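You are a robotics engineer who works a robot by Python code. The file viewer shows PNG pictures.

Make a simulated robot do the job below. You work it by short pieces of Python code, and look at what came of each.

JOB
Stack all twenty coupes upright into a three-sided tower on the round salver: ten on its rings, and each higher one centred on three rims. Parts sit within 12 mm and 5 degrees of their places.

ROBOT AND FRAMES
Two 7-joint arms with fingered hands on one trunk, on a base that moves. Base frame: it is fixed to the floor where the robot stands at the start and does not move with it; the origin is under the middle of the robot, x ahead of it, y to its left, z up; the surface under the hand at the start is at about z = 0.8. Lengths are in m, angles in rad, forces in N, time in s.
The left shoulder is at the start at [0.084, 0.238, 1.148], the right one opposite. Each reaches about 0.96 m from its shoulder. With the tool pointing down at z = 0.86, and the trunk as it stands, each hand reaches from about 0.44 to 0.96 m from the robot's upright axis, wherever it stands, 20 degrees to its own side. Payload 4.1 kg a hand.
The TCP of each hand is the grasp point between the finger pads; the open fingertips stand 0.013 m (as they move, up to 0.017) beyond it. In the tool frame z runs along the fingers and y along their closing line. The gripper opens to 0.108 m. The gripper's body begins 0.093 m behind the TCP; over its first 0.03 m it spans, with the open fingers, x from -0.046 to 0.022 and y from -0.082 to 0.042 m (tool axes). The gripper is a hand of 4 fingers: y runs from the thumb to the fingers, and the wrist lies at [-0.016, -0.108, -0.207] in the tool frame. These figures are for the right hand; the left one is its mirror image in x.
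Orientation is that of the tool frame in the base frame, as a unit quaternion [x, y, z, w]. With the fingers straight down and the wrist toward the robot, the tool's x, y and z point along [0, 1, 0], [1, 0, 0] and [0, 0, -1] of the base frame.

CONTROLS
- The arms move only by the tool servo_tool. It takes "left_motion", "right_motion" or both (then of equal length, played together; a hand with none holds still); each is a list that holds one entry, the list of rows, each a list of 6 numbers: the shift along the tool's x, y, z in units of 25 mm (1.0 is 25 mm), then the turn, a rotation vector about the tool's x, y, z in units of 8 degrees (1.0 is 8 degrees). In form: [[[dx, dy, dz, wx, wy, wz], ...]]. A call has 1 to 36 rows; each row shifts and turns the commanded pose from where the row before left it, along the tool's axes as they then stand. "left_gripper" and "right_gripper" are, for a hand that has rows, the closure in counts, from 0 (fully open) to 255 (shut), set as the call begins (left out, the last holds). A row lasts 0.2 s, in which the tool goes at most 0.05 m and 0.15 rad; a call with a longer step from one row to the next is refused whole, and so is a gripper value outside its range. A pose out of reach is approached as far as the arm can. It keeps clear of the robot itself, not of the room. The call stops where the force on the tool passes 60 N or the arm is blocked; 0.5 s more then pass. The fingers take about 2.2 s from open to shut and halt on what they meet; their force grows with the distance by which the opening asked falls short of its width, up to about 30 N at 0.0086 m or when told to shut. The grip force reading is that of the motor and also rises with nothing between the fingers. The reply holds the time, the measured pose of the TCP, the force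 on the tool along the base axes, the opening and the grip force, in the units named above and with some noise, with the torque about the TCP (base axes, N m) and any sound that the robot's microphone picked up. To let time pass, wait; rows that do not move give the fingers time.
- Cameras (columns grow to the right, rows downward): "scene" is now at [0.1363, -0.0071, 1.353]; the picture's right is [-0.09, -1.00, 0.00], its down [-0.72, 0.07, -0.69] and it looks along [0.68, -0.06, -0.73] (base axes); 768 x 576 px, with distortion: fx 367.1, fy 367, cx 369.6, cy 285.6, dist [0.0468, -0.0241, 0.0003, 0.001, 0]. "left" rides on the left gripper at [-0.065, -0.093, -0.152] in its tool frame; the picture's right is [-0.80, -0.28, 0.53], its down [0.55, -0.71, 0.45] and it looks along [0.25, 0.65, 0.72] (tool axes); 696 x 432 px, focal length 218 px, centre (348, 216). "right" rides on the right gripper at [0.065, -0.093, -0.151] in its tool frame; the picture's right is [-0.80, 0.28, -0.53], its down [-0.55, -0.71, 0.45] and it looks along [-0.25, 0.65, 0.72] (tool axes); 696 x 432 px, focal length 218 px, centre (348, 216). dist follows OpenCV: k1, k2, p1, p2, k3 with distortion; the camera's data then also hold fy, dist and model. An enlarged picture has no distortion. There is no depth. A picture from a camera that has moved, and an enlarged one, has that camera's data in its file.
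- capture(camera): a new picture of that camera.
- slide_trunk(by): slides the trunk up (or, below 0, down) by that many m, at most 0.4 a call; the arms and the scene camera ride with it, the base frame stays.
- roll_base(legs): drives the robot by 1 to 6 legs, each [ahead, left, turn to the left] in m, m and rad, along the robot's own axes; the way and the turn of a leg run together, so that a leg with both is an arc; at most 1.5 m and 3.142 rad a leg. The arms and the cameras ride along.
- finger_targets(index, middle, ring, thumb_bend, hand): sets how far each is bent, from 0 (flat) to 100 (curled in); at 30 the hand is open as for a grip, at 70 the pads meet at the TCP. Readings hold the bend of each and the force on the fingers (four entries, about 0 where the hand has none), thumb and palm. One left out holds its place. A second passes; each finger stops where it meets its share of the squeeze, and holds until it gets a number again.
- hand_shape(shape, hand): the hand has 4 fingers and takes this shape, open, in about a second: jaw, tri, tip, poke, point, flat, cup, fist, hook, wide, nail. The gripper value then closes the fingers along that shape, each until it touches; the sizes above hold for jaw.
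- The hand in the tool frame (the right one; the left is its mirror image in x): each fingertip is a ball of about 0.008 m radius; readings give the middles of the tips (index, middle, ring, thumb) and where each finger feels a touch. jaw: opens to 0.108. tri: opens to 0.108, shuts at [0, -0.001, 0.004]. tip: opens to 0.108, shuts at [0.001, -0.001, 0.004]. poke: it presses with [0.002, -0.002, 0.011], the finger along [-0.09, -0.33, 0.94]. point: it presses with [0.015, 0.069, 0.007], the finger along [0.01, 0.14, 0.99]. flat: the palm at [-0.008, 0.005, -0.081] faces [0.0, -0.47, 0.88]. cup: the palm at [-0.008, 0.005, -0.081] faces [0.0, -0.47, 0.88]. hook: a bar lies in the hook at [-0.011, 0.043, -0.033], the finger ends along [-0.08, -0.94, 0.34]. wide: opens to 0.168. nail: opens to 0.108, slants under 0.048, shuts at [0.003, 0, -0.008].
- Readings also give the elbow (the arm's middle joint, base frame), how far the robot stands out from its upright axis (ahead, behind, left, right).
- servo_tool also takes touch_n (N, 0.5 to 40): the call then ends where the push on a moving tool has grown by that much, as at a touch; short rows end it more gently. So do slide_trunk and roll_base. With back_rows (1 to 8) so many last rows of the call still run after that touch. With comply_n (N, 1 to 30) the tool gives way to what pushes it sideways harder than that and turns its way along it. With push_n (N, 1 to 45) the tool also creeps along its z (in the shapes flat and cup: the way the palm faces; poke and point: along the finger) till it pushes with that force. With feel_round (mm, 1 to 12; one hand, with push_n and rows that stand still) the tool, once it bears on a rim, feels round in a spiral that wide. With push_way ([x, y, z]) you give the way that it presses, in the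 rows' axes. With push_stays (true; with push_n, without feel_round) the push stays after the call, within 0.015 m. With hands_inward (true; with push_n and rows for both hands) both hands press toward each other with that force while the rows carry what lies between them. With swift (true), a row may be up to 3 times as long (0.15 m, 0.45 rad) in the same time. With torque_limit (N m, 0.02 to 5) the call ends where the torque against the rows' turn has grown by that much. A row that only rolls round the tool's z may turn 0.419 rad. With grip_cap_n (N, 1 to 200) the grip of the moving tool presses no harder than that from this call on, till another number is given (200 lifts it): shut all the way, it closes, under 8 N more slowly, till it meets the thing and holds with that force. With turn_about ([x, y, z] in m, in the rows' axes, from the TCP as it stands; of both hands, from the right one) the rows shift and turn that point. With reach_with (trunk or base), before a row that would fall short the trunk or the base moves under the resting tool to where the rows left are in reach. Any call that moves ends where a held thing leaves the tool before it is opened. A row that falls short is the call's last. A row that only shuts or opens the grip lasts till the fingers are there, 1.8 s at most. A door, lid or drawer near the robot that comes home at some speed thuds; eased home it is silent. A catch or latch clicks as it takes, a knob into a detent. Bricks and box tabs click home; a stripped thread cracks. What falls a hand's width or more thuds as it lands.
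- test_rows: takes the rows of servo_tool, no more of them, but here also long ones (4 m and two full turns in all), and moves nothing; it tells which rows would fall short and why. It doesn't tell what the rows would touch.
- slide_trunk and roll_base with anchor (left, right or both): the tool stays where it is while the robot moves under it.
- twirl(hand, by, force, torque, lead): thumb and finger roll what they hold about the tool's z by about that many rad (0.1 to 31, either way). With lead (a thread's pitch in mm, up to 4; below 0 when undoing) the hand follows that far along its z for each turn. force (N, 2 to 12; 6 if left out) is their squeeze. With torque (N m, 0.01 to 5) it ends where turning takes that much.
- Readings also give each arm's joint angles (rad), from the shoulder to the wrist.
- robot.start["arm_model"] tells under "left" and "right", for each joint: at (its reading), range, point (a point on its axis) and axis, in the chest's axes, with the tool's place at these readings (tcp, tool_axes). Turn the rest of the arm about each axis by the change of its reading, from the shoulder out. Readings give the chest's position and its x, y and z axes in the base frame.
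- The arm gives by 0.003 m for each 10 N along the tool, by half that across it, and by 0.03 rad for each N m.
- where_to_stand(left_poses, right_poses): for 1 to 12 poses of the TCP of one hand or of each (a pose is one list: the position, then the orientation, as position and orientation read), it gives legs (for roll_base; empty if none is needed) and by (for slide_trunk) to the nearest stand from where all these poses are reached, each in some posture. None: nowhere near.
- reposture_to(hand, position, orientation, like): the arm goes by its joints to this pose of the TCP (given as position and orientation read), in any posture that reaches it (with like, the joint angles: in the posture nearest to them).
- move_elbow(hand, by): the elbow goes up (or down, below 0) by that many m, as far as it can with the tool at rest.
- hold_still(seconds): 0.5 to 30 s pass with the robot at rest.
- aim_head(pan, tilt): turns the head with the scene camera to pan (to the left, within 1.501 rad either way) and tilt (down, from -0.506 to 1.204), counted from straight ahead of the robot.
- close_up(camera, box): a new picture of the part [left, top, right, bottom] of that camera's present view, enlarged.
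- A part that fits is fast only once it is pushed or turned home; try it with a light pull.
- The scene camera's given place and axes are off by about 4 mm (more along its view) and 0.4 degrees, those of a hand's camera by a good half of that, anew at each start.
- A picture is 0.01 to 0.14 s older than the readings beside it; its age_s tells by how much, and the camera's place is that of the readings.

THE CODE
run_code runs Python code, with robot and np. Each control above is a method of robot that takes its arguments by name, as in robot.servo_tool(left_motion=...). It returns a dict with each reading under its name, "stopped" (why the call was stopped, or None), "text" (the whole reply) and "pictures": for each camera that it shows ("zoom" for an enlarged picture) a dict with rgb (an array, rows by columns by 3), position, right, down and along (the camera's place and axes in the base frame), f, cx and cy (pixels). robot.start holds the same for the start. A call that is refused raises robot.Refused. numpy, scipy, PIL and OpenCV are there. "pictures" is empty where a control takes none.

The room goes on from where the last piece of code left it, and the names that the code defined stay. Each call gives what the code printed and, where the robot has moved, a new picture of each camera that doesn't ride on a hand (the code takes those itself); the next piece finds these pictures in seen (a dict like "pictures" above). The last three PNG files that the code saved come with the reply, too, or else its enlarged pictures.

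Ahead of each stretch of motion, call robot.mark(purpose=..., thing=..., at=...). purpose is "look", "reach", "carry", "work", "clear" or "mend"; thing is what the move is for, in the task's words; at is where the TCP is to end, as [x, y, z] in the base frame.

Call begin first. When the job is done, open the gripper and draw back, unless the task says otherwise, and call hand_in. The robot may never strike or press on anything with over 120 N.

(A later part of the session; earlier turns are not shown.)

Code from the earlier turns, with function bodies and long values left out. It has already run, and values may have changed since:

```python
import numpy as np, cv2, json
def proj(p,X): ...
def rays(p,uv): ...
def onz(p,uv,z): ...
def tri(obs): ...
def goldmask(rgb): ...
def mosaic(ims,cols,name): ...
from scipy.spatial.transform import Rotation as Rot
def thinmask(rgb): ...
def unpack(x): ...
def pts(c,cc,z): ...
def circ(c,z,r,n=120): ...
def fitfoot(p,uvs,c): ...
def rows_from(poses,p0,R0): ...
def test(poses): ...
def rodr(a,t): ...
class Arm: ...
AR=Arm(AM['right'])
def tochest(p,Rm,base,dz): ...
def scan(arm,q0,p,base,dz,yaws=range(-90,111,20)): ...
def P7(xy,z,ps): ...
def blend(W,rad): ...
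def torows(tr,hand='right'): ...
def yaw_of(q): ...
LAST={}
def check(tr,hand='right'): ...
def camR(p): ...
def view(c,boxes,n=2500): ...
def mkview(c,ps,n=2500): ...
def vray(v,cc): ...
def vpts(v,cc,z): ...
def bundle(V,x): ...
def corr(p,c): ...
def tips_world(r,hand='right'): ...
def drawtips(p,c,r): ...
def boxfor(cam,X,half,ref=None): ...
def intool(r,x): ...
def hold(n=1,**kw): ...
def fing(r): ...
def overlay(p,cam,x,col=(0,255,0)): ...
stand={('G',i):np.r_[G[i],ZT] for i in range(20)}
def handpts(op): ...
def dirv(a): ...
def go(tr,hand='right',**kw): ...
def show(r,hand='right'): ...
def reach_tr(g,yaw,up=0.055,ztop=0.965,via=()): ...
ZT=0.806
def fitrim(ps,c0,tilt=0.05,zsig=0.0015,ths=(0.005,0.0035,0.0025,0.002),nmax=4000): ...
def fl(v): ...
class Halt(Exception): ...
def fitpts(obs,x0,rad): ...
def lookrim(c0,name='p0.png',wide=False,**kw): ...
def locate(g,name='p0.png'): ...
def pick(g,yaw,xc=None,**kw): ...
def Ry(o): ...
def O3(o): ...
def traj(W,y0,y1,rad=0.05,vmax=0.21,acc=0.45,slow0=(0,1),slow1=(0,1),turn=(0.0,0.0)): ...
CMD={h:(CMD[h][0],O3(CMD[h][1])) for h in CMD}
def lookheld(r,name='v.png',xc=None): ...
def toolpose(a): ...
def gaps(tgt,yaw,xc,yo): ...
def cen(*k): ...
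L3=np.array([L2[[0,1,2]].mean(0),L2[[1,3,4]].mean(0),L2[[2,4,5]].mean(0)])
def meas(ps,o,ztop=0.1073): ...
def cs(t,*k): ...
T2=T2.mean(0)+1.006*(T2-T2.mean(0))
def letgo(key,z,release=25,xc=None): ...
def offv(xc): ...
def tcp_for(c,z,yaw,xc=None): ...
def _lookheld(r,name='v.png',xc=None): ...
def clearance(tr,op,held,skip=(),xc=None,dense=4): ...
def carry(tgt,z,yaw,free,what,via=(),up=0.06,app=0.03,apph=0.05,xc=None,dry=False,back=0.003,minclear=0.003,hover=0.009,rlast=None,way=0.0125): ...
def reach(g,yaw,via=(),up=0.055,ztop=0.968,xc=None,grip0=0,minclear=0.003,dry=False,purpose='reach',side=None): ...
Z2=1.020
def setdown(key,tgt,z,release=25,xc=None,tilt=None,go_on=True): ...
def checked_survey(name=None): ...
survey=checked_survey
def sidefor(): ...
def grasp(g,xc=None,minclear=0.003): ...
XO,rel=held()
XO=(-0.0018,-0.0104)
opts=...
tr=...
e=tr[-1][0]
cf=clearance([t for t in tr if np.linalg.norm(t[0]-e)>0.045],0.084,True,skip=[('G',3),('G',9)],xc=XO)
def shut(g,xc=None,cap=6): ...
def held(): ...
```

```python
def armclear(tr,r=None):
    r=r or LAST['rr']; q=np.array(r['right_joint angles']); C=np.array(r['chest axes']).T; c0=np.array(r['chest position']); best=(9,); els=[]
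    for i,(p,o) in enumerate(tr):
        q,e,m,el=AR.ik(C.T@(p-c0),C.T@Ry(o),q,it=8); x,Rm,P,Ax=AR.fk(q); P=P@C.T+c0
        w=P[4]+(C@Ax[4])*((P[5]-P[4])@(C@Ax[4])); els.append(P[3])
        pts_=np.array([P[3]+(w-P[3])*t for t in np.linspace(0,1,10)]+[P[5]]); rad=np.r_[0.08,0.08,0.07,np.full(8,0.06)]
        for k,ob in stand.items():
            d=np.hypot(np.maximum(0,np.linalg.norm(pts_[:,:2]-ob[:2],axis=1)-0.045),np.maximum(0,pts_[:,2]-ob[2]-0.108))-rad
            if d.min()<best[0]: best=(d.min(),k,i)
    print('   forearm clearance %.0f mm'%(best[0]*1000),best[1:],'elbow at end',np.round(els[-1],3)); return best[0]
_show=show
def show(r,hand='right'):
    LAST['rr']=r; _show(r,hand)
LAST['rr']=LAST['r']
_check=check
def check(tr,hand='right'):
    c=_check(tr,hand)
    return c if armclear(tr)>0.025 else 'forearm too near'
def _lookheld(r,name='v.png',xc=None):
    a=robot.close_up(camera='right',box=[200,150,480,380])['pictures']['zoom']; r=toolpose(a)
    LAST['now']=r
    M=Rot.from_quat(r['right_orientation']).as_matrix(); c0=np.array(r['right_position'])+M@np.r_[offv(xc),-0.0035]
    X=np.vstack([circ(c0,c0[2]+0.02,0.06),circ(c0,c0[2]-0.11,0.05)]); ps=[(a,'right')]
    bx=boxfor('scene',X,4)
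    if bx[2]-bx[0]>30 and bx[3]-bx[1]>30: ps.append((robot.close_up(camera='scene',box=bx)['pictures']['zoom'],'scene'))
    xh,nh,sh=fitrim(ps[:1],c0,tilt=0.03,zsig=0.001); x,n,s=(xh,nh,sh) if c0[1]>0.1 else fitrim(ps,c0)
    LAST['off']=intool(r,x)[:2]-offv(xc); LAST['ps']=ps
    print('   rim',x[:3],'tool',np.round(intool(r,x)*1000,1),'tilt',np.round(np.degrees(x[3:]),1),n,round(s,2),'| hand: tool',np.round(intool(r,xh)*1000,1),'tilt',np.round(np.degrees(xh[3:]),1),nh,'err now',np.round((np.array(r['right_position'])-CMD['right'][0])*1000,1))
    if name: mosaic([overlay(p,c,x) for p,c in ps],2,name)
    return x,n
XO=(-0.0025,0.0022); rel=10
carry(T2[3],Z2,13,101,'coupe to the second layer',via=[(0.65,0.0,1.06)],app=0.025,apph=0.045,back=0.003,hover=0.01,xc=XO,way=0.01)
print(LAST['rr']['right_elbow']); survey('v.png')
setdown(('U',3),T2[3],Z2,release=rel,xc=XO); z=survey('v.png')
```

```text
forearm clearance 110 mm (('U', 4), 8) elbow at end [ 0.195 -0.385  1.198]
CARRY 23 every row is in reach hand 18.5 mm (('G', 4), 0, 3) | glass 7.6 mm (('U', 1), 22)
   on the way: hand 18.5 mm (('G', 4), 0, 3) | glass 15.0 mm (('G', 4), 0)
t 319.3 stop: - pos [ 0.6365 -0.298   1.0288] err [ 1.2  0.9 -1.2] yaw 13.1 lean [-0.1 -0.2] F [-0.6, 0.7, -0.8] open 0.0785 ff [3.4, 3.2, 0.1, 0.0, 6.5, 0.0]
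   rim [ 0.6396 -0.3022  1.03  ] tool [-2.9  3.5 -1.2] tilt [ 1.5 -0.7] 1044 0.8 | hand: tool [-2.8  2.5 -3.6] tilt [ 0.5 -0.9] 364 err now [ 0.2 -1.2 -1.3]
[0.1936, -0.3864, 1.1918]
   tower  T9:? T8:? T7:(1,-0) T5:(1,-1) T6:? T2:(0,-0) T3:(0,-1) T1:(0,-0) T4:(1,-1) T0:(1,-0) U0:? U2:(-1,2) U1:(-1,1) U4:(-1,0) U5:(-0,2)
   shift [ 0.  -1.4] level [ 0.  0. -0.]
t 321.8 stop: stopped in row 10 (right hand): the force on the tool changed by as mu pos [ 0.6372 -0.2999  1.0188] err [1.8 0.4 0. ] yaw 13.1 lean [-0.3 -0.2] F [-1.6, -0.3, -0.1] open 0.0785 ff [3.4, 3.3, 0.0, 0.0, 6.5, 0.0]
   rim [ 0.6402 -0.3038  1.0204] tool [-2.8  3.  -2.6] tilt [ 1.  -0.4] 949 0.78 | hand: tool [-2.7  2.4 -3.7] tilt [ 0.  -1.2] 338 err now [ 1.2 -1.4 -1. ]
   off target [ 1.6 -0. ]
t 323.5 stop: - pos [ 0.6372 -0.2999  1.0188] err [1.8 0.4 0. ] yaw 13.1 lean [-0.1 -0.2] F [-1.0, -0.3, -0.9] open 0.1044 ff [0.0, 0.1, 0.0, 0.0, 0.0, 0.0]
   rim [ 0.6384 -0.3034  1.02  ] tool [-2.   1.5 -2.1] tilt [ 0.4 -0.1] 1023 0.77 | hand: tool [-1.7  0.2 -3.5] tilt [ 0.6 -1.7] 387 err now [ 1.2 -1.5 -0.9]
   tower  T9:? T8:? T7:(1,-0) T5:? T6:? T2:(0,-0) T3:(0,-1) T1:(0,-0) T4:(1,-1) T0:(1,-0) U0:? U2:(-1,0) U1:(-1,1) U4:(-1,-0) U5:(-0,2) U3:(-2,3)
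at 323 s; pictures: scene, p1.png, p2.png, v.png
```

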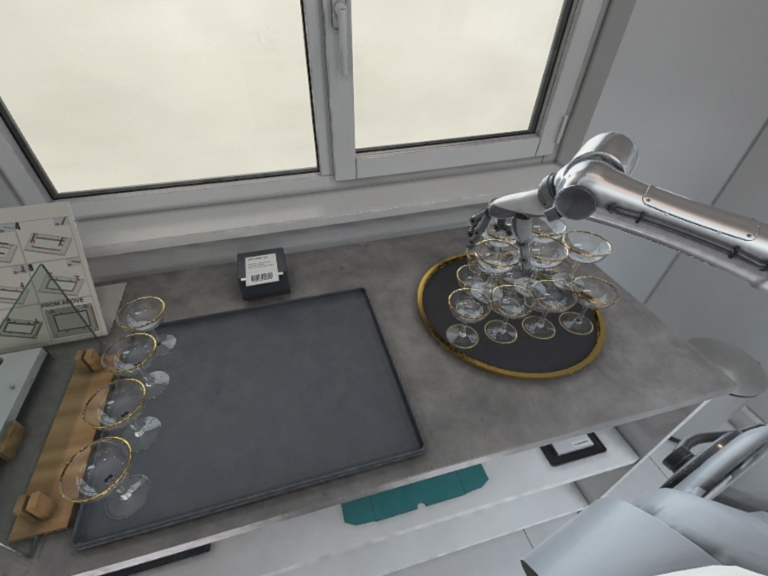

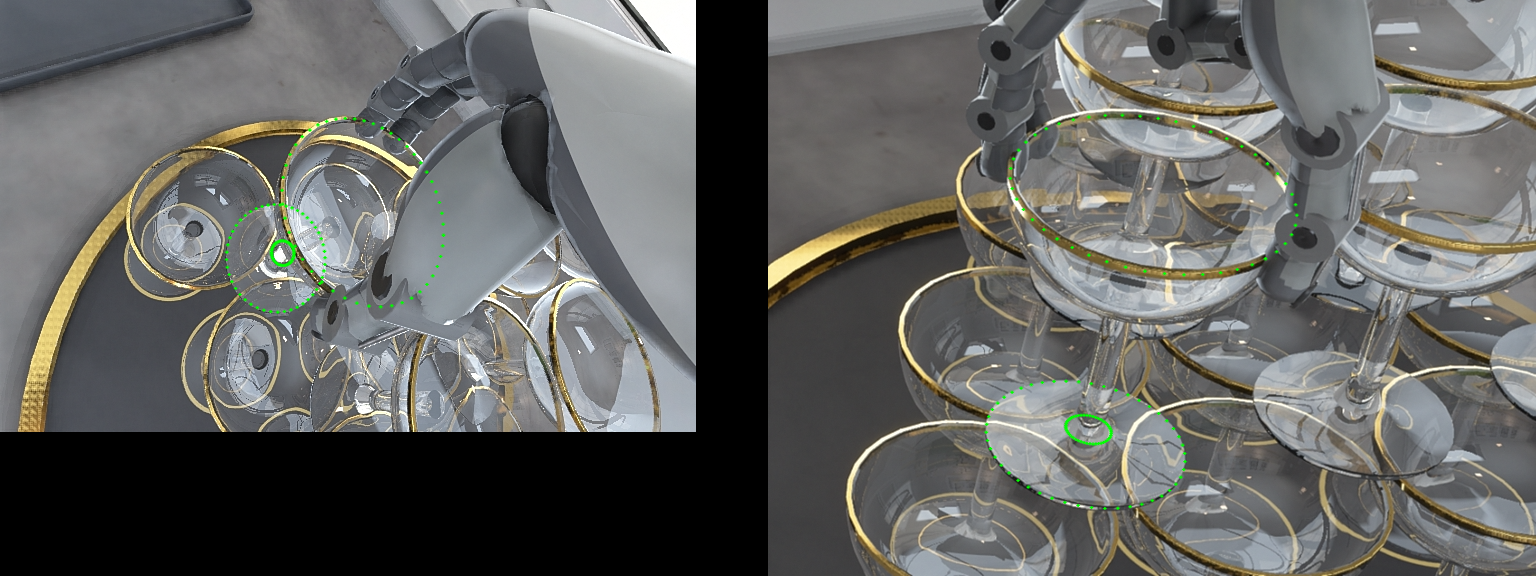

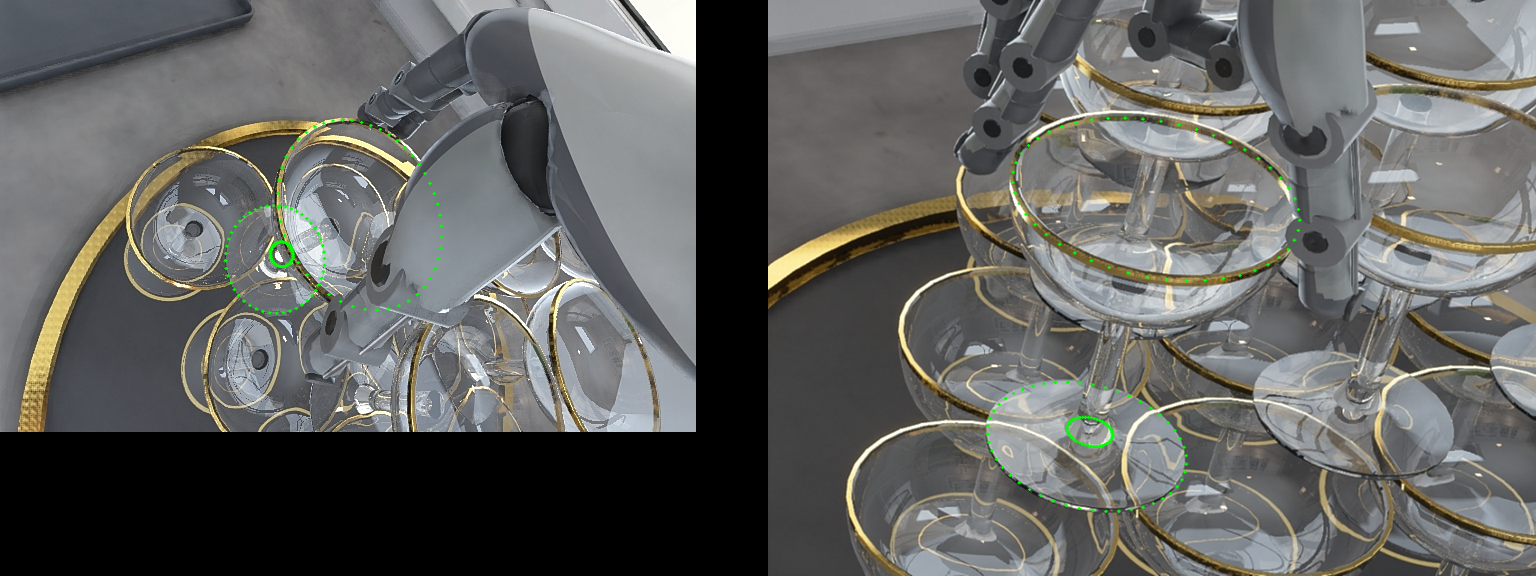

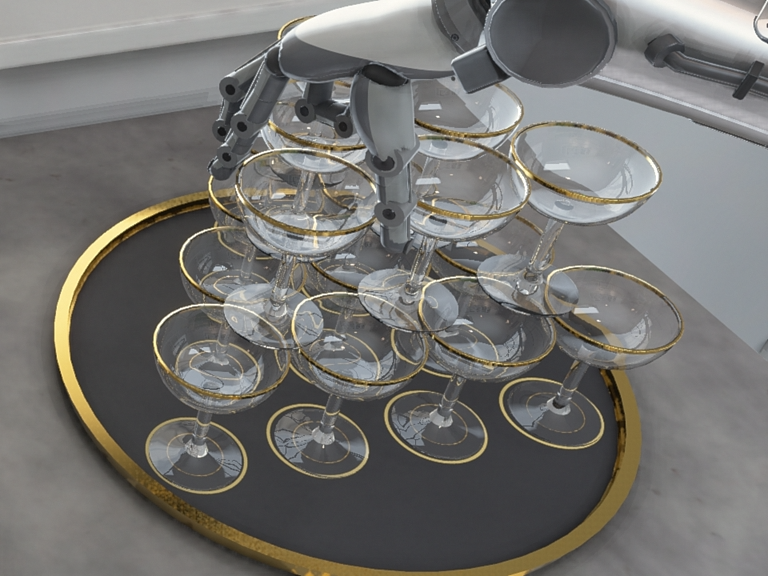

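```python
for k in stand:
    if k[0]=='U': stand[k][2]=0.9155
T3=np.array([cs('U',0,1,2),cs('U',1,3,4),cs('U',2,4,5)])
print(np.round((T3-L3)*1000,1).T, [round(np.linalg.norm(T3[i]-T3[j])*1000,1) for i,j in ((0,1),(0,2),(1,2))])
Z3=1.127; Z4=1.2345
def letgo(key,z,release=25,xc=None):
    robot.mark(purpose='clear',thing='coupe just set down',at=fl(CMD['right'][0]+[0,0,0.05]))
    r=hold(1,right_gripper=release)
    x,n=lookheld(r,'p2.png',xc); stand[key]=np.r_[x[:2],z-0.104]; LAST['rel']=offv(xc)+LAST['off']; return x
reach(19,22,via=[(0.68,-0.15,1.075)],ztop=0.98); grasp(19)
XO,rel=held(); print(XO,rel)
carry(T3[0],Z3,-20,100,'coupe to the third layer',via=[(0.79,-0.04,1.175)],app=0.02,apph=0.045,back=0.0,hover=0.01,xc=XO,way=0.007)
survey('v.png')
setdown(('V',0),T3[0],Z3,release=rel,xc=XO); z=survey('v.png')
```

```text
[[ 0.6 -2.  -1.6]
 [-0.5  0.7 -0.8]] [np.float64(94.7), np.float64(94.4), np.float64(93.2)]
   forearm clearance 85 mm (('U', 3), 12) elbow at end [0.542 0.119 1.157]
REACH 19 23 every row is in reach hand 5.8 mm (('U', 3), 0, 0)
t 328.7 stop: - pos [0.9241 0.3648 0.9401] err [ 2.7  0.9 -0.9] yaw 21.6 lean [ 0.1 -0.1] F [1.1, 0.5, 0.0] open 0.1051 ff [0.1, 0.0, 0.0, 0.0, 0.0, 0.0]
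   coupe 19 at [0.9242 0.3607] moved mm [1.3 0.4] 3277 0.63
   down hand 7.6 mm (('G', 19), 5, 2)
t 331.3 stop: - pos [0.9247 0.3623 0.9107] err [ 2.6 -1.8  0.7] yaw 21.6 lean [ 0.3 -0. ] F [0.5, 0.6, 0.5] open 0.1051 ff [0.1, 0.0, 0.1, 0.0, 0.0, 0.0]
   rim [0.921  0.3603 0.9145] tool [-1.  -3.1 -3.6] tilt [ 0.2 -0.5] 815 0.53 | hand: tool [-1.  -3.1 -3.6] tilt [ 0.2 -0.5] 815 err now [ 1.4 -1.8  1. ]
t 333.2 stop: - pos [0.9239 0.3637 0.9113] err [ 1.8 -0.4  1.3] yaw 21.6 lean [ 0.1 -0.1] F [-0.4, -0.4, -0.1] open 0.0864 ff [0.0, 4.3, 0.0, 0.1, 4.3, 0.0]
t 334.3 stop: - pos [0.9239 0.3636 0.911 ] err [ 1.8 -0.5  1. ] yaw 21.6 lean [ 0.1 -0.1] F [0.4, 0.0, 0.5] open 0.0838 ff [0.6, 7.1, 0.0, 0.1, 7.9, 0.0]
   rim [0.9268 0.362  0.9141] tool [-0.8  2.6 -3.6] tilt [ 0.5 -0.5] 752 0.53 | hand: tool [-0.8  2.6 -3.6] tilt [ 0.5 -0.5] 752 err now [ 2.1 -2.3  0.6]
   tips [[0.0092, 0.0528, 0.0063], [-0.0083, 0.0504, 0.0036], [-0.0264, -0.0048, -0.071], [-0.0049, -0.0454, 0.0035]] bend [36.0, 39.0, 100.0, 42.0] touch [[0.0079, 0.0455, -0.0023], [-0.0085, 0.0455, 0.0029], None, [-0.0047, -0.0399, -0.0027]] meanF [0.23, -0.04, 0.0]
Traceback (most recent call last):
  File "code61", line 11, in <module>
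    reach(19,22,via=[(0.68,-0.15,1.075)],ztop=0.98); grasp(19)
                                                     ~~~~~^^^^
  File "code55", line 14, in grasp
    return shut(g,xc)
  File "code59", line 10, in shut
    if f[4]<3 or min(f[0],f[1])<0.8 or not 0.072<r['right_opening']<0.089 or np.degrees(np.hypot(*x[3:]))>3 or np.abs(LAST['off']).max()>0.004: fing(r); raise Halt('grip')
                                                                                                                                                         ^^^^^^^^^^^^^^^^^^
Halt: grip
at 334 s; pictures: scene, p0.png
```

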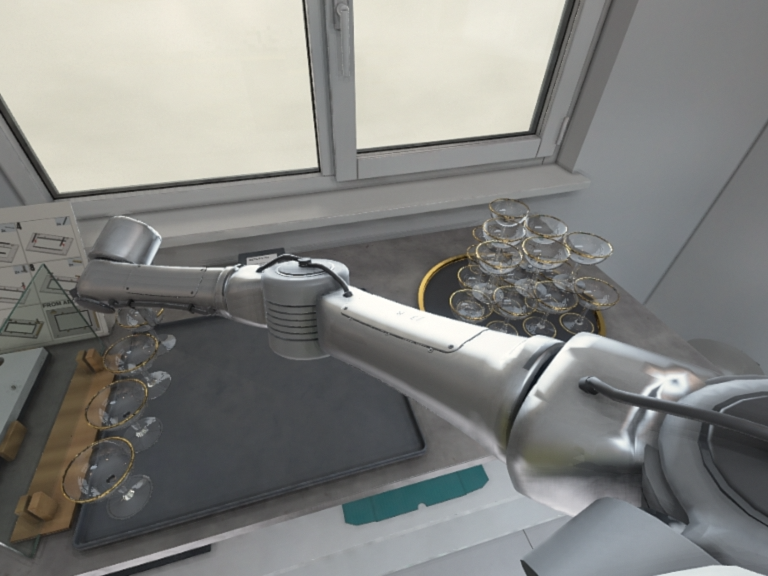

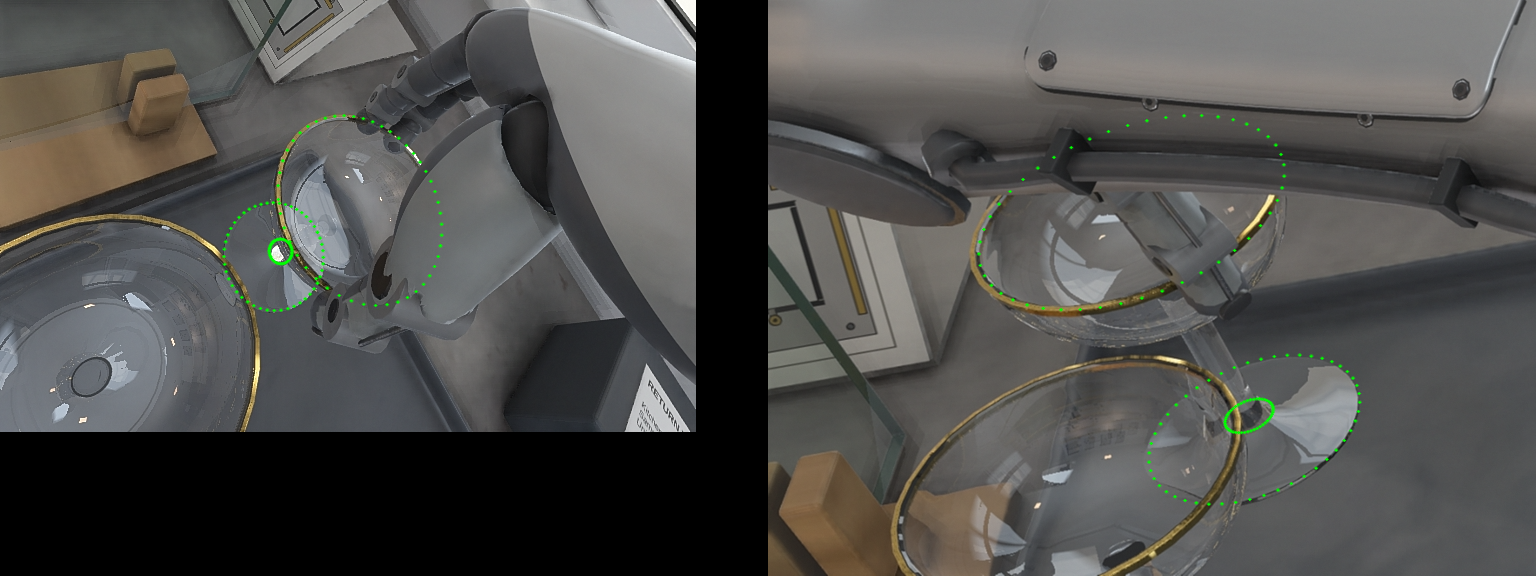

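```python
XO=(-0.0008,0.0026)
carry(T3[0],Z3,-20,100,'coupe to the third layer',via=[(0.79,-0.04,1.175)],app=0.02,apph=0.045,back=0.0,hover=0.01,xc=XO,way=0.007)
survey('v.png')
setdown(('V',0),T3[0],Z3,release=0,xc=XO); z=survey('v.png')
```

```text
forearm clearance 120 mm (('U', 3), 10) elbow at end [ 0.27  -0.377  1.257]
CARRY 29 every row is in reach hand 22.0 mm (('G', 14), 0, 2) | glass 9.5 mm (('U', 0), 28)
   on the way: hand 22.0 mm (('G', 14), 0, 2) | glass 17.7 mm (('G', 14), 0)
t 341.4 stop: - pos [ 0.7096 -0.4255  1.1378] err [0.7 0.6 0.8] yaw -20.4 lean [-0.  -0.2] F [0.8, 0.3, -1.4] open 0.0825 ff [1.6, 7.4, 0.1, 0.1, 8.5, 0.1]
   rim [ 0.7112 -0.4268  1.1414] tool [ 0.5  3.  -2.6] tilt [1.7 0.8] 1795 0.85 | hand: tool [ 0.7  2.6 -3.1] tilt [1.8 0.1] 406 err now [-0.8 -0.1  1.8]
   tower  T9:(2,-1) T8:? T7:(2,-1) T5:? T6:(0,-1) T2:(0,-0) T3:(0,-1) T1:(0,-0) T4:(1,-1) T0:(1,-0) U0:(2,-0) U2:(1,-2) U1:(1,-1) U4:(0,-1) U5:(1,-1) U3:(-1,1)
   shift [-0.  -0.9] level [ 0.   1.5 -1.2]
t 344.1 stop: stopped in row 11 (right hand): the force on the tool changed by as mu pos [ 0.7098 -0.4254  1.1275] err [0.9 1.7 0. ] yaw -20.2 lean [1.3 1.3] F [0.6, 0.4, 0.1] open 0.0808 ff [1.2, 7.0, 0.0, 0.1, 8.2, 0.0]
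   rim [ 0.712  -0.4279  1.1294] tool [ 0.4  3.8 -1.7] tilt [ 0.1 -1.1] 1536 0.86 | hand: tool [ 0.7  3.1 -3.4] tilt [ 0.3 -0.9] 340 err now [-0.5  0.1  0.2]
   off target [ 0.9 -0.1]
t 345.8 stop: - pos [ 0.7097 -0.4255  1.1273] err [ 0.8  1.6 -0.2] yaw -20.2 lean [1.3 1.3] F [0.0, 0.3, -0.5] open 0.1057 ff [0.0, 0.0, 0.0, 0.0, 0.1, 0.0]
   rim [ 0.711  -0.4271  1.1292] tool [ 0.9  2.6 -1.7] tilt [ 0.1 -0.4] 1741 0.82 | hand: tool [ 1.3  1.5 -3.5] tilt [ 0.3 -1.4] 373 err now [-0.6  0.1 -0. ]
   tower  T9:? T8:? T7:(2,-0) T5:? T6:? T2:(0,-0) T3:(0,-1) T1:(0,-0) T4:(1,-1) T0:(1,-0) U0:(2,-0) U2:(1,-1) U1:(1,-1) U4:(1,-1) U5:(1,-1) U3:(-1,1) V0:(1,-1)
at 346 s; pictures: scene, p1.png, p2.png, v.png
```

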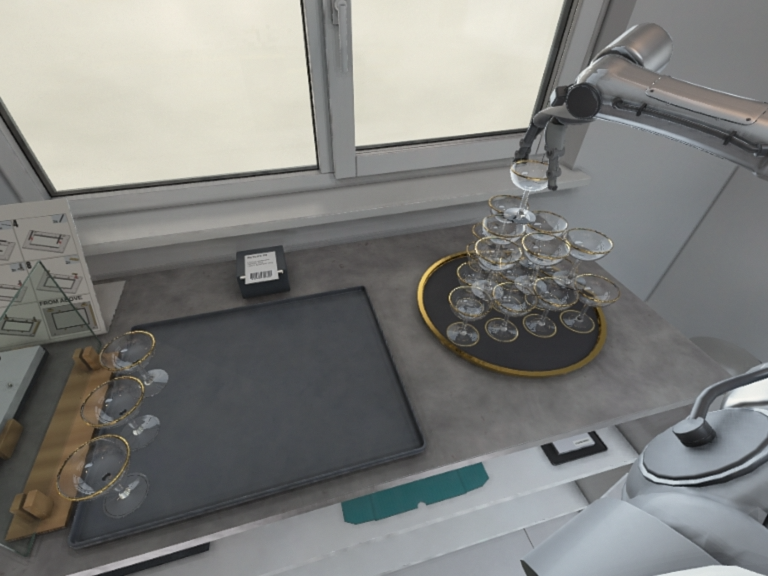

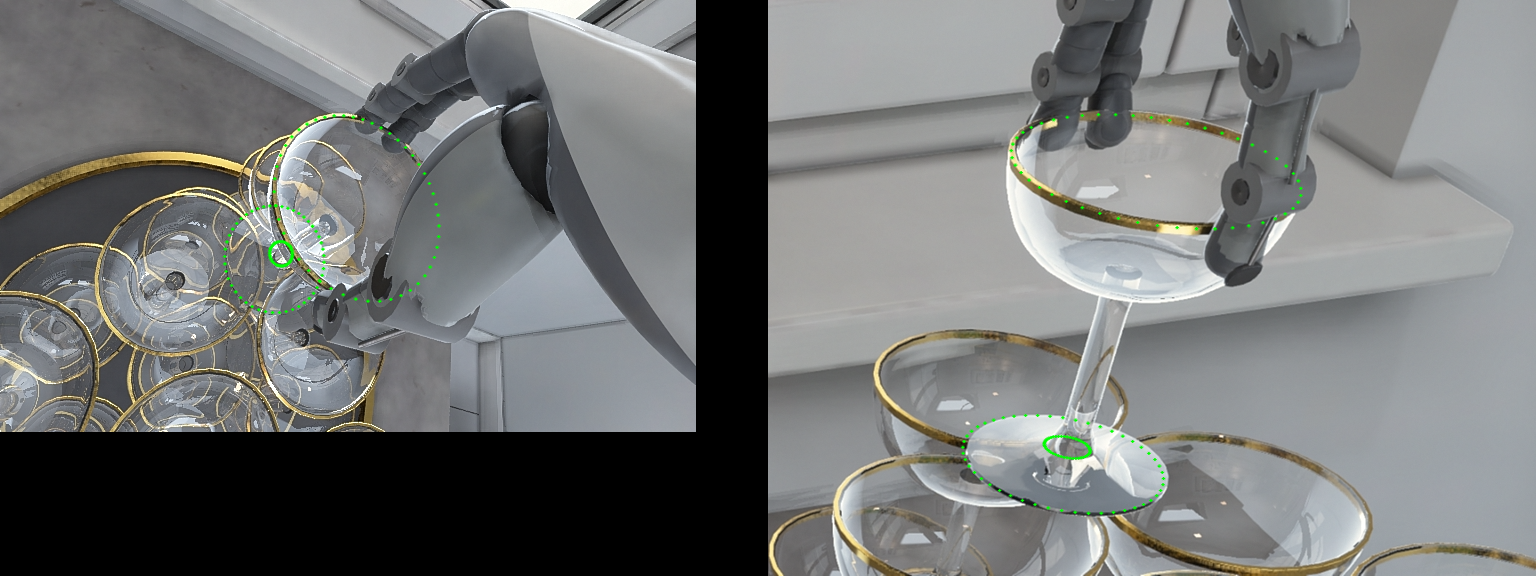

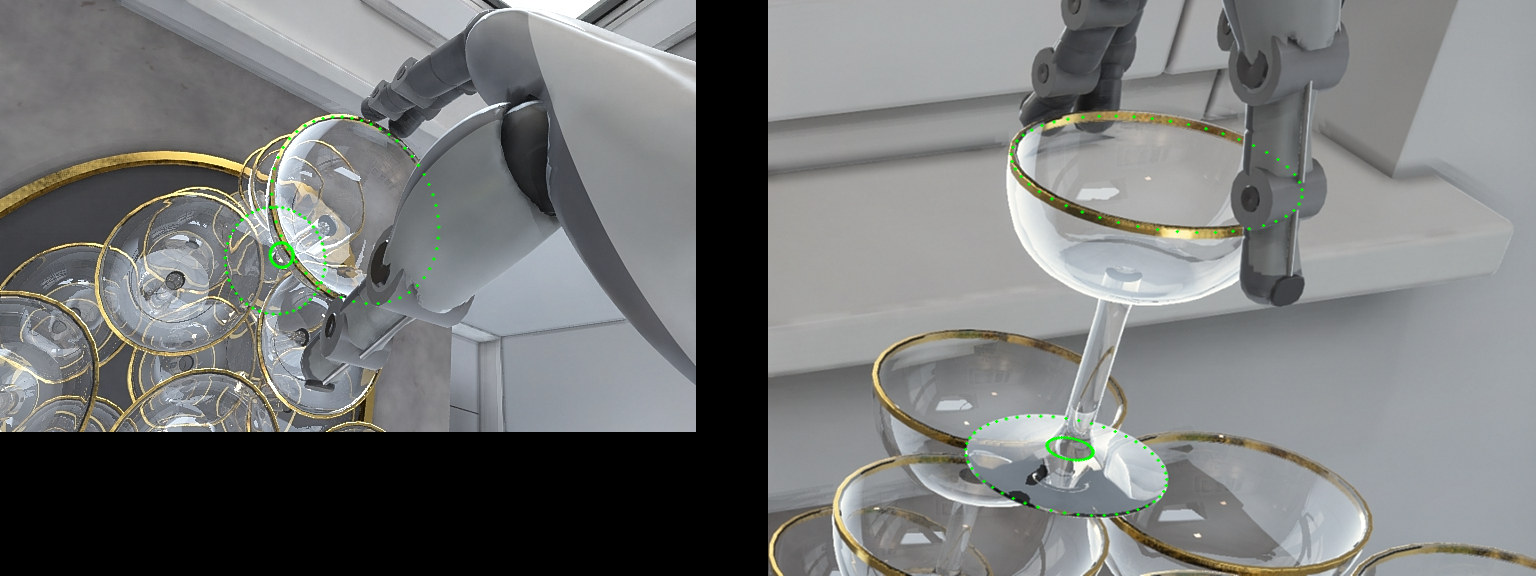

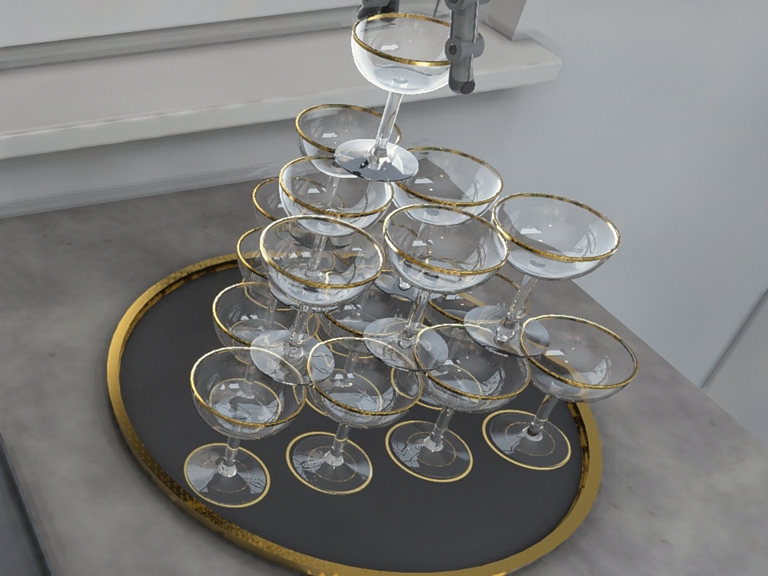

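```python
def shut(g,xc=None,cap=6):
    r=hold(2,right_gripper=255,grip_cap_n=cap); f=r['right_finger forces']
    if f[4]<3 or min(f[0],f[1])<1.0:
        r=hold(3,right_gripper=255,grip_cap_n=10); f=r['right_finger forces']
    stand.pop(('G',g),None); t=np.array(r['right_fingertips'])
    guess=(offv(xc)[0]+0.002,float((t[1,1]+t[3,1])/2)); x,n=lookheld(r,'p0.png',guess); LAST['xo']=np.array(guess)+LAST['off']
    if f[4]<3 or min(f[0],f[1])<0.4 or not 0.072<r['right_opening']<0.089 or np.degrees(np.hypot(*x[3:]))>3 or np.abs(LAST['off']).max()>0.004: fing(r); raise Halt('grip')
    return r
reach(14,22,via=[(0.73,-0.20,1.18)],ztop=0.985); grasp(14)
XO,rel=held(); print(XO,rel)
carry(T3[2],Z3,-42,160,'coupe to the third layer',via=[(0.67,-0.04,1.175)],app=0.025,apph=0.045,back=0.002,hover=0.01,xc=XO,way=0.007)
survey('v.png')
setdown(('V',2),T3[2],Z3,release=rel,xc=XO); z=survey('v.png'); print(LAST['rel'])
```

```text
forearm clearance 104 mm (('U', 3), 16) elbow at end [0.552 0.038 1.12 ]
REACH 14 26 every row is in reach hand 5.3 mm (('V', 0), 0, 0)
t 352.1 stop: - pos [0.8227 0.3848 0.9406] err [ 4.3 -2.7 -0.4] yaw 21.8 lean [ 0.2 -0.1] F [0.3, 0.9, -0.7] open 0.1057 ff [0.0, 0.0, 0.0, 0.0, 0.0, 0.0]
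   coupe 14 at [0.8197 0.3824] moved mm [-0.2 -1.4] 3294 0.88
   down hand 7.6 mm (('G', 14), 5, 2)
t 353.9 stop: - pos [0.8215 0.3842 0.9078] err [ 3.2 -2.6 -2.2] yaw 21.8 lean [ 0.1 -0.1] F [-0.1, -0.2, -0.3] open 0.1057 ff [0.0, 0.0, 0.1, 0.0, 0.0, 0.0]
   rim [0.8199 0.384  0.9113] tool [-1.9 -2.7 -3.8] tilt [-0.4 -1.2] 926 0.55 | hand: tool [-1.9 -2.7 -3.8] tilt [-0.4 -1.2] 926 err now [ 3.4 -0.  -2.4]
t 356.4 stop: - pos [0.8213 0.3845 0.908 ] err [ 3.  -2.3 -2. ] yaw 21.8 lean [ 0.1 -0.1] F [-0.3, 0.6, 0.0] open 0.0917 ff [0.0, 4.3, 0.1, 0.1, 4.6, 0.1]
t 357.5 stop: - pos [0.8213 0.3844 0.9082] err [ 3.  -2.4 -1.8] yaw 21.8 lean [ 0.3 -0. ] F [0.0, -0.6, 0.8] open 0.093 ff [0.0, 6.6, 0.0, 0.1, 7.1, 0.0]
   rim [0.8162 0.3844 0.9116] tool [-0.5 -5.8 -3.7] tilt [-0.1 -0.9] 868 0.56 | hand: tool [-0.5 -5.8 -3.7] tilt [-0.1 -0.9] 868 err now [ 3.1  0.2 -2.1]
   tips [[0.009, 0.0529, 0.0059], [-0.0087, 0.0418, 0.0046], [-0.0266, -0.0044, -0.0703], [-0.007, -0.0559, 0.0028]] bend [34.0, 46.0, 100.0, 33.0] touch [None, [-0.0074, 0.0367, 0.0035], None, [-0.0049, -0.0496, -0.0032]] meanF [0.12, -0.35, 0.28]
Traceback (most recent call last):
  File "code63", line 10, in <module>
    reach(14,22,via=[(0.73,-0.20,1.18)],ztop=0.985); grasp(14)
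                                                     ~~~~~^^^^
  File "code55", line 14, in grasp
    return shut(g,xc)
  File "code63", line 8, in shut
    if f[4]<3 or min(f[0],f[1])<0.4 or not 0.072<r['right_opening']<0.089 or np.degrees(np.hypot(*x[3:]))>3 or np.abs(LAST['off']).max()>0.004: fing(r); raise Halt('grip')
                                                                                                                                                         ^^^^^^^^^^^^^^^^^^
Halt: grip
at 358 s; pictures: scene, p0.png
```

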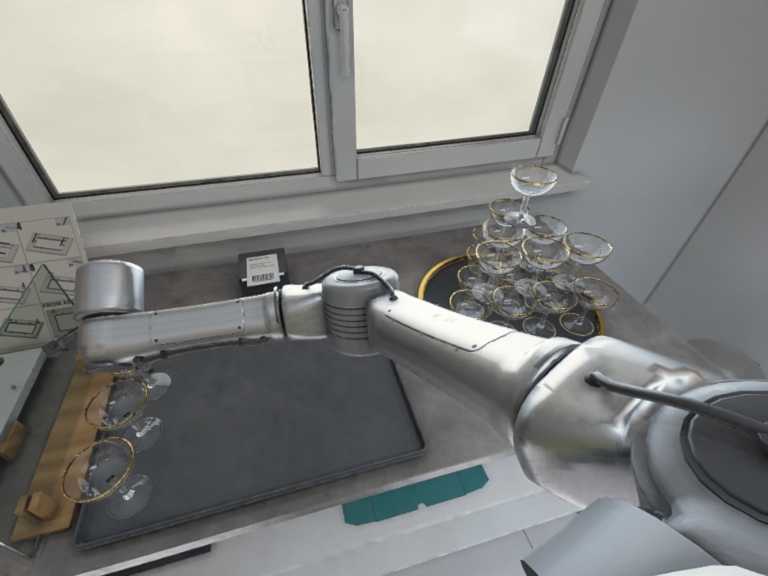

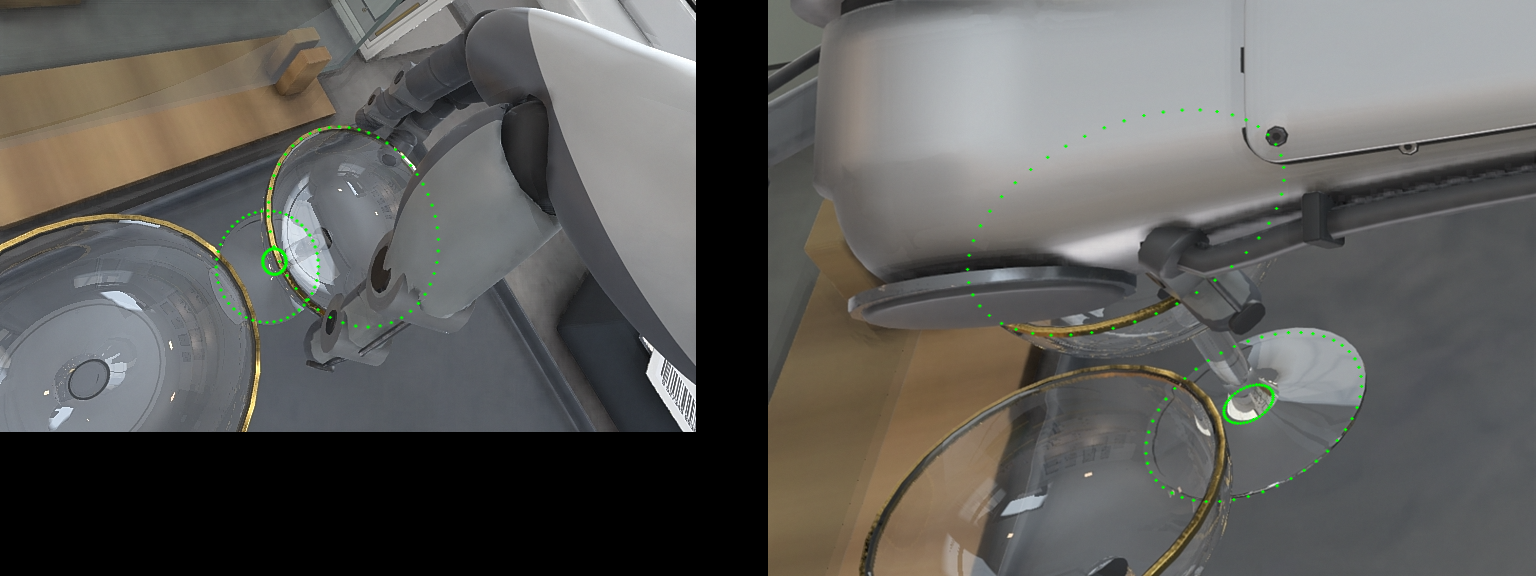

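```python
p,o=CMD['right']; M=Ry(o)
e=p+M@np.array([0.0055,-0.0065,0.0])
robot.mark(purpose='mend',thing='grip the coupe anew',at=fl(e))
stand[('G',14)]=np.r_[0.8162,0.3844,ZT]
tr=[(p,o)]*5+[(p+(e-p)*t,o) for t in (0.25,0.65,1.0)]
r=go(tr,right_gripper=0); fing(r)
x,n=lookheld(r,'p1.png',(-0.006,0.001))
if np.abs(LAST['off']).max()<0.003: shut(14,(-0.008,0)); fing(LAST['r'])
```

```text
t 360.8 stop: - pos [0.8131 0.3899 0.9082] err [ 2.9  0.4 -1.8] yaw 21.8 lean [ 0.3 -0. ] F [-0.3, -0.6, -0.1] open 0.1058 ff [0.0, 0.1, 0.0, 0.0, 0.0, 0.0]
   tips [[0.0091, 0.0611, 0.0039], [-0.0092, 0.0608, 0.0051], [-0.0269, -0.0077, -0.0596], [-0.0072, -0.0609, 0.002]] bend [30.0, 30.0, 95.0, 31.0] touch None meanF None
   rim [0.8165 0.3836 0.9123] tool [-6.5  0.5 -3.8] tilt [-0.4 -1.2] 790 0.54 | hand: tool [-6.5  0.5 -3.8] tilt [-0.4 -1.2] 790 err now [ 3.5  0.1 -1.4]
t 363.1 stop: - pos [0.8128 0.3897 0.9085] err [ 2.6  0.2 -1.5] yaw 21.8 lean [ 0.  -0.2] F [-0.6, -0.7, 0.8] open 0.0854 ff [2.3, 2.9, 0.0, 0.0, 5.9, 0.1]
   rim [0.8077 0.3806 0.9136] tool [-6.3 -7.8 -4.4] tilt [-0.  -0.4] 571 0.53 | hand: tool [-6.3 -7.8 -4.4] tilt [-0.  -0.4] 571 err now [ 2.4 -0.1 -0.7]
   tips [[0.0085, 0.038, 0.0045], [-0.0093, 0.0407, 0.0042], [-0.0273, -0.007, -0.0618], [-0.0068, -0.0589, 0.0023]] bend [48.0, 46.0, 96.0, 20.0] touch [[0.0089, 0.0319, 0.0031], [-0.01, 0.0346, 0.0015], None, [-0.005, -0.0511, -0.0035]] meanF [0.08, -0.06, 0.08]
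at 363 s; pictures: scene, p1.png, p0.png
```

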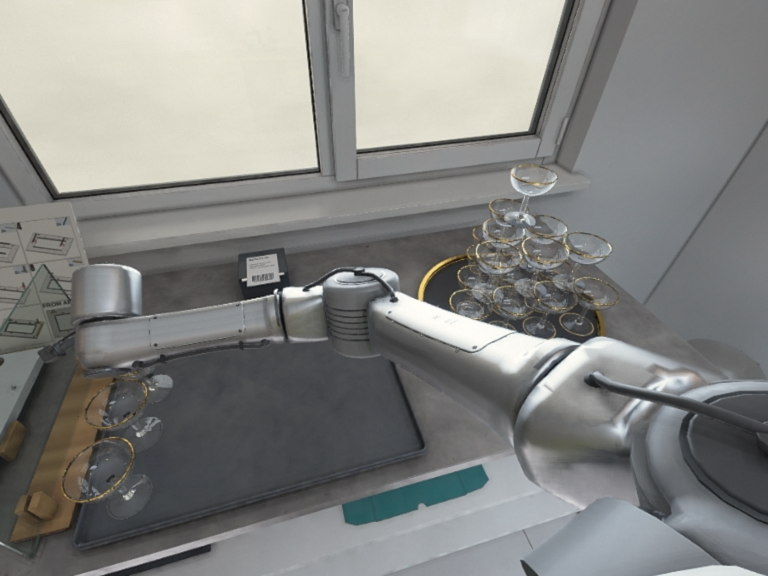

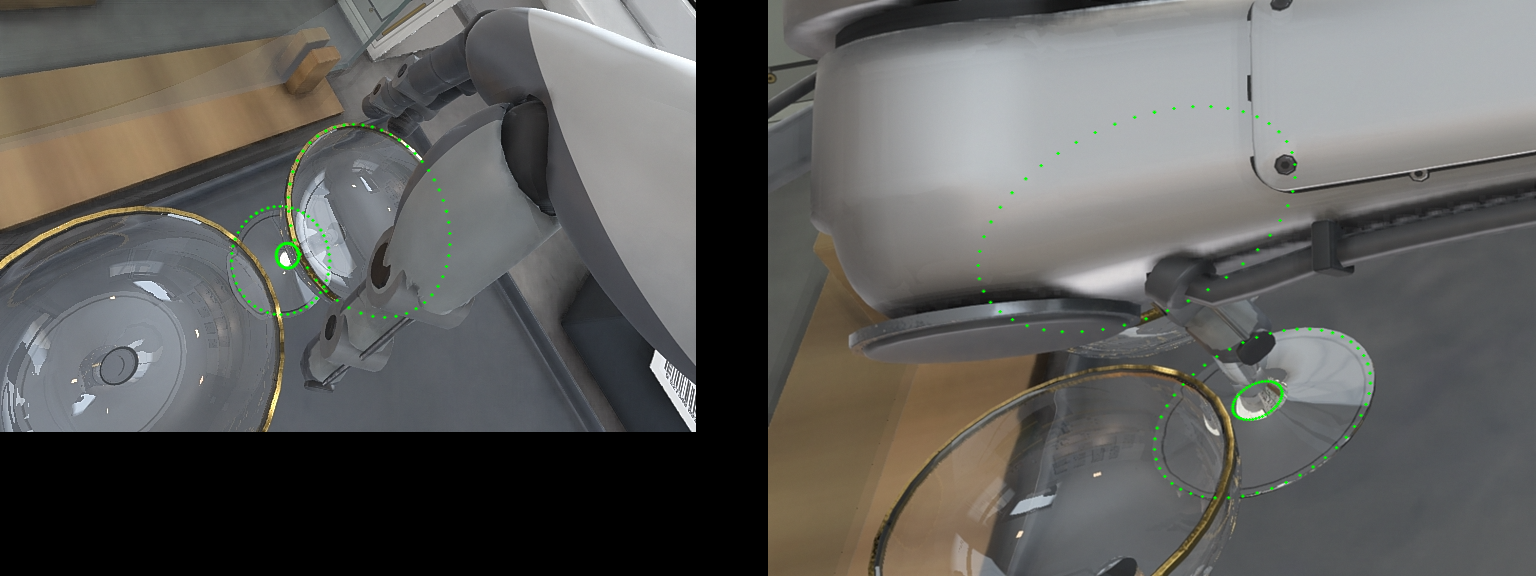

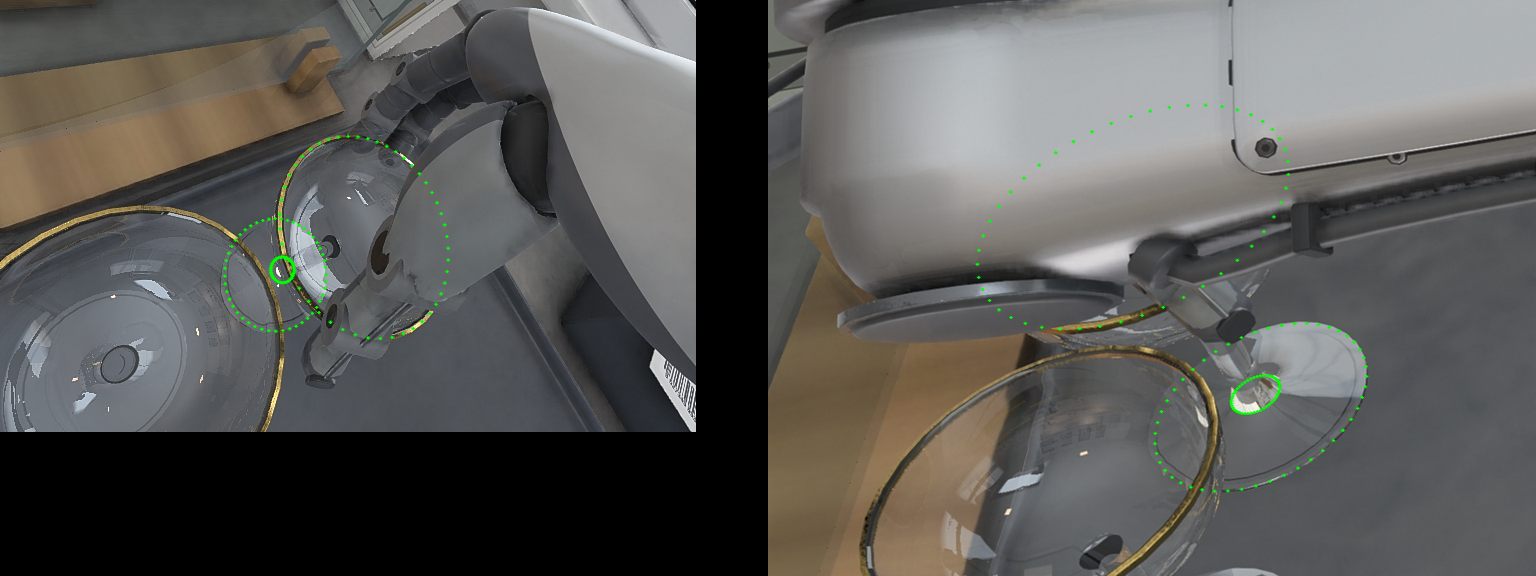

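```python
XO=(-0.0063,-0.008)
tr=carry(T3[2],Z3,-42,160,'',via=[(0.67,-0.04,1.175)],app=0.025,apph=0.045,back=0.002,hover=0.01,xc=XO,dry=True,up=0.07)
e=tr[-1][0]; cf=clearance([t for t in tr if np.linalg.norm(t[0]-e)>0.045],0.084,True,skip=[('G',9)],xc=XO); print(cf[0]); assert min(cf[1:])>0.015
print([np.round((t[0]-CMD['right'][0])*1000).tolist() for t in tr[:7]])
print(clearance(tr[:8],0.084,True,xc=XO)[0])
```

```text
forearm clearance 106 mm (('U', 3), 10) elbow at end [ 0.213 -0.386  1.226]
CARRY 30 every row is in reach hand 8.0 mm (('V', 0), 29, 0) | glass 3.0 mm (('G', 9), 0)
   on the way: hand 9.1 mm (('G', 9), 0, 2) | glass 3.0 mm (('G', 9), 0)
hand 41.5 mm (('V', 0), 24, 0) | glass 45.1 mm (('V', 0), 24)
[[0.0, 0.0, 7.0], [-0.0, -0.0, 22.0], [-2.0, -6.0, 53.0], [-10.0, -30.0, 82.0], [-21.0, -64.0, 99.0], [-32.0, -99.0, 115.0], [-44.0, -133.0, 131.0]]
hand 9.1 mm (('G', 9), 0, 2) | glass 3.0 mm (('G', 9), 0)
at 363 s; pictures: scene
```

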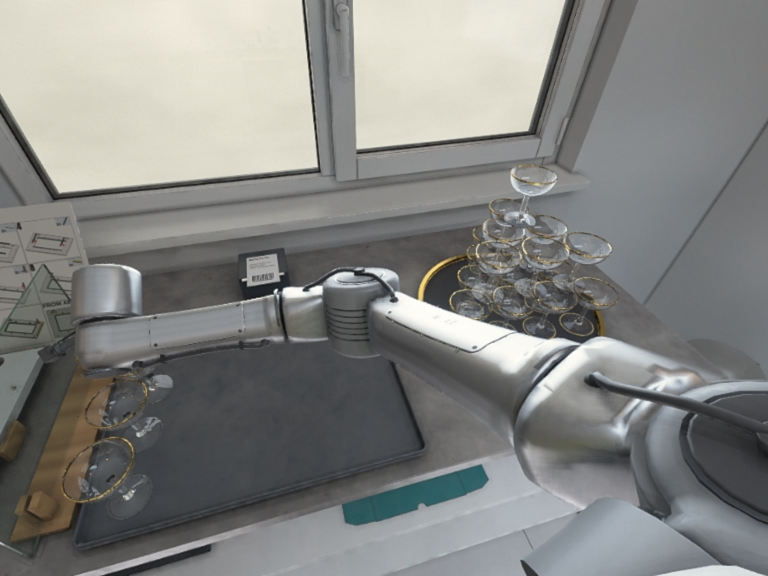

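```python
def carry(tgt,z,yaw,free,what,via=(),up=0.06,app=0.03,apph=0.05,xc=None,dry=False,back=0.003,minclear=0.003,hover=0.009,rlast=None,way=0.0125,lift=(0,0)):
    p,y0=CMD['right']; fv=np.r_[dirv(free),0]
    e=tcp_for(tgt,z+hover,yaw,xc)+back*fv
    W=[p,p+np.r_[lift,up]]+[np.array(v) for v in via]+[e+app*fv+[0,0,apph],e]
    tr=traj(W,y0,yaw,rad=[up-0.02]+[0.12]*len(via)+[rlast or np.hypot(app,apph)-0.02],vmax=0.2,slow0=(0.01,0.05),slow1=(0.018,0.04),turn=(0.04,0.04))
    c=check(tr); cl=clearance(tr,0.084,True,xc=xc); print('CARRY',len(tr),c,cl[0])
    far=[t for t in tr if np.linalg.norm(t[0]-e)>0.045]
    cf=clearance(far,0.084,True,xc=xc); print('   on the way:',cf[0])
    if dry: return tr
    if not c.startswith('every') or min(cl[1:])<minclear or min(cf[1:])<way: raise Halt('carry path')
    robot.mark(purpose='carry',thing=what,at=fl(tcp_for(tgt,z,yaw,xc)))
    r=go(tr)
    if r['stopped'] or r['right_finger forces'][4]<3: raise Halt('carry')
    x,n=lookheld(r,'p1.png',xc); LAST['x']=x
    if n<300 or np.degrees(np.hypot(*x[3:]))>3 or np.abs(LAST['off']).max()>0.004: raise Halt('held pose')
    return r
carry(T3[2],Z3,-51,160,'coupe to the third layer',via=[(0.67,-0.04,1.175)],app=0.025,apph=0.045,back=0.002,hover=0.01,xc=XO,up=0.07,lift=(0.012,-0.003),way=0.0025,minclear=0.0025)
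fing(LAST['rr']); survey('v.png')
setdown(('V',2),T3[2],Z3,release=0,xc=XO); z=survey('v.png'); print(LAST['rel']); fing(LAST['rr'])
```

```text
forearm clearance 107 mm (('U', 3), 10) elbow at end [ 0.221 -0.385  1.236]
CARRY 30 every row is in reach hand 9.4 mm (('G', 9), 0, 2) | glass 3.3 mm (('G', 9), 0)
   on the way: hand 9.4 mm (('G', 9), 0, 2) | glass 3.3 mm (('G', 9), 0)
t 370.4 stop: - pos [ 0.6263 -0.4467  1.1353] err [-0.2  0.3 -1.7] yaw -51.2 lean [-0.  -0.3] F [0.0, 0.4, -1.1] open 0.0849 ff [2.7, 2.3, 0.0, 0.0, 4.6, 0.1]
   rim [ 0.6162 -0.4443  1.1379] tool [-7.  -7.7 -1.7] tilt [-2.6 -0.3] 1439 0.81 | hand: tool [-6.  -8.1 -3.6] tilt [-2.2 -0.7] 361 err now [-0.   1.1 -0.7]
Traceback (most recent call last):
  File "code66", line 18, in <module>
    carry(T3[2],Z3,-51,160,'coupe to the third layer',via=[(0.67,-0.04,1.175)],app=0.025,apph=0.045,back=0.002,hover=0.01,xc=XO,up=0.07,lift=(0.012,-0.003),way=0.0025,minclear=0.0025)
    ~~~~~^^^^^^^^^^^^^^^^^^^^^^^^^^^^^^^^^^^^^^^^^^^^^^^^^^^^^^^^^^^^^^^^^^^^^^^^^^^^^^^^^^^^^^^^^^^^^^^^^^^^^^^^^^^^^^^^^^^^^^^^^^^^^^^^^^^^^^^^^^^^^^^^^^^^^^^^^^^^^^^^^^^^^^^^^^^^^^
  File "code66", line 16, in carry
    if n<300 or np.degrees(np.hypot(*x[3:]))>3 or np.abs(LAST['off']).max()>0.004: raise Halt('held pose')
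                                                                                   ^^^^^^^^^^^^^^^^^^^^^^^
Halt: held pose
at 370 s; pictures: scene, p1.png
```

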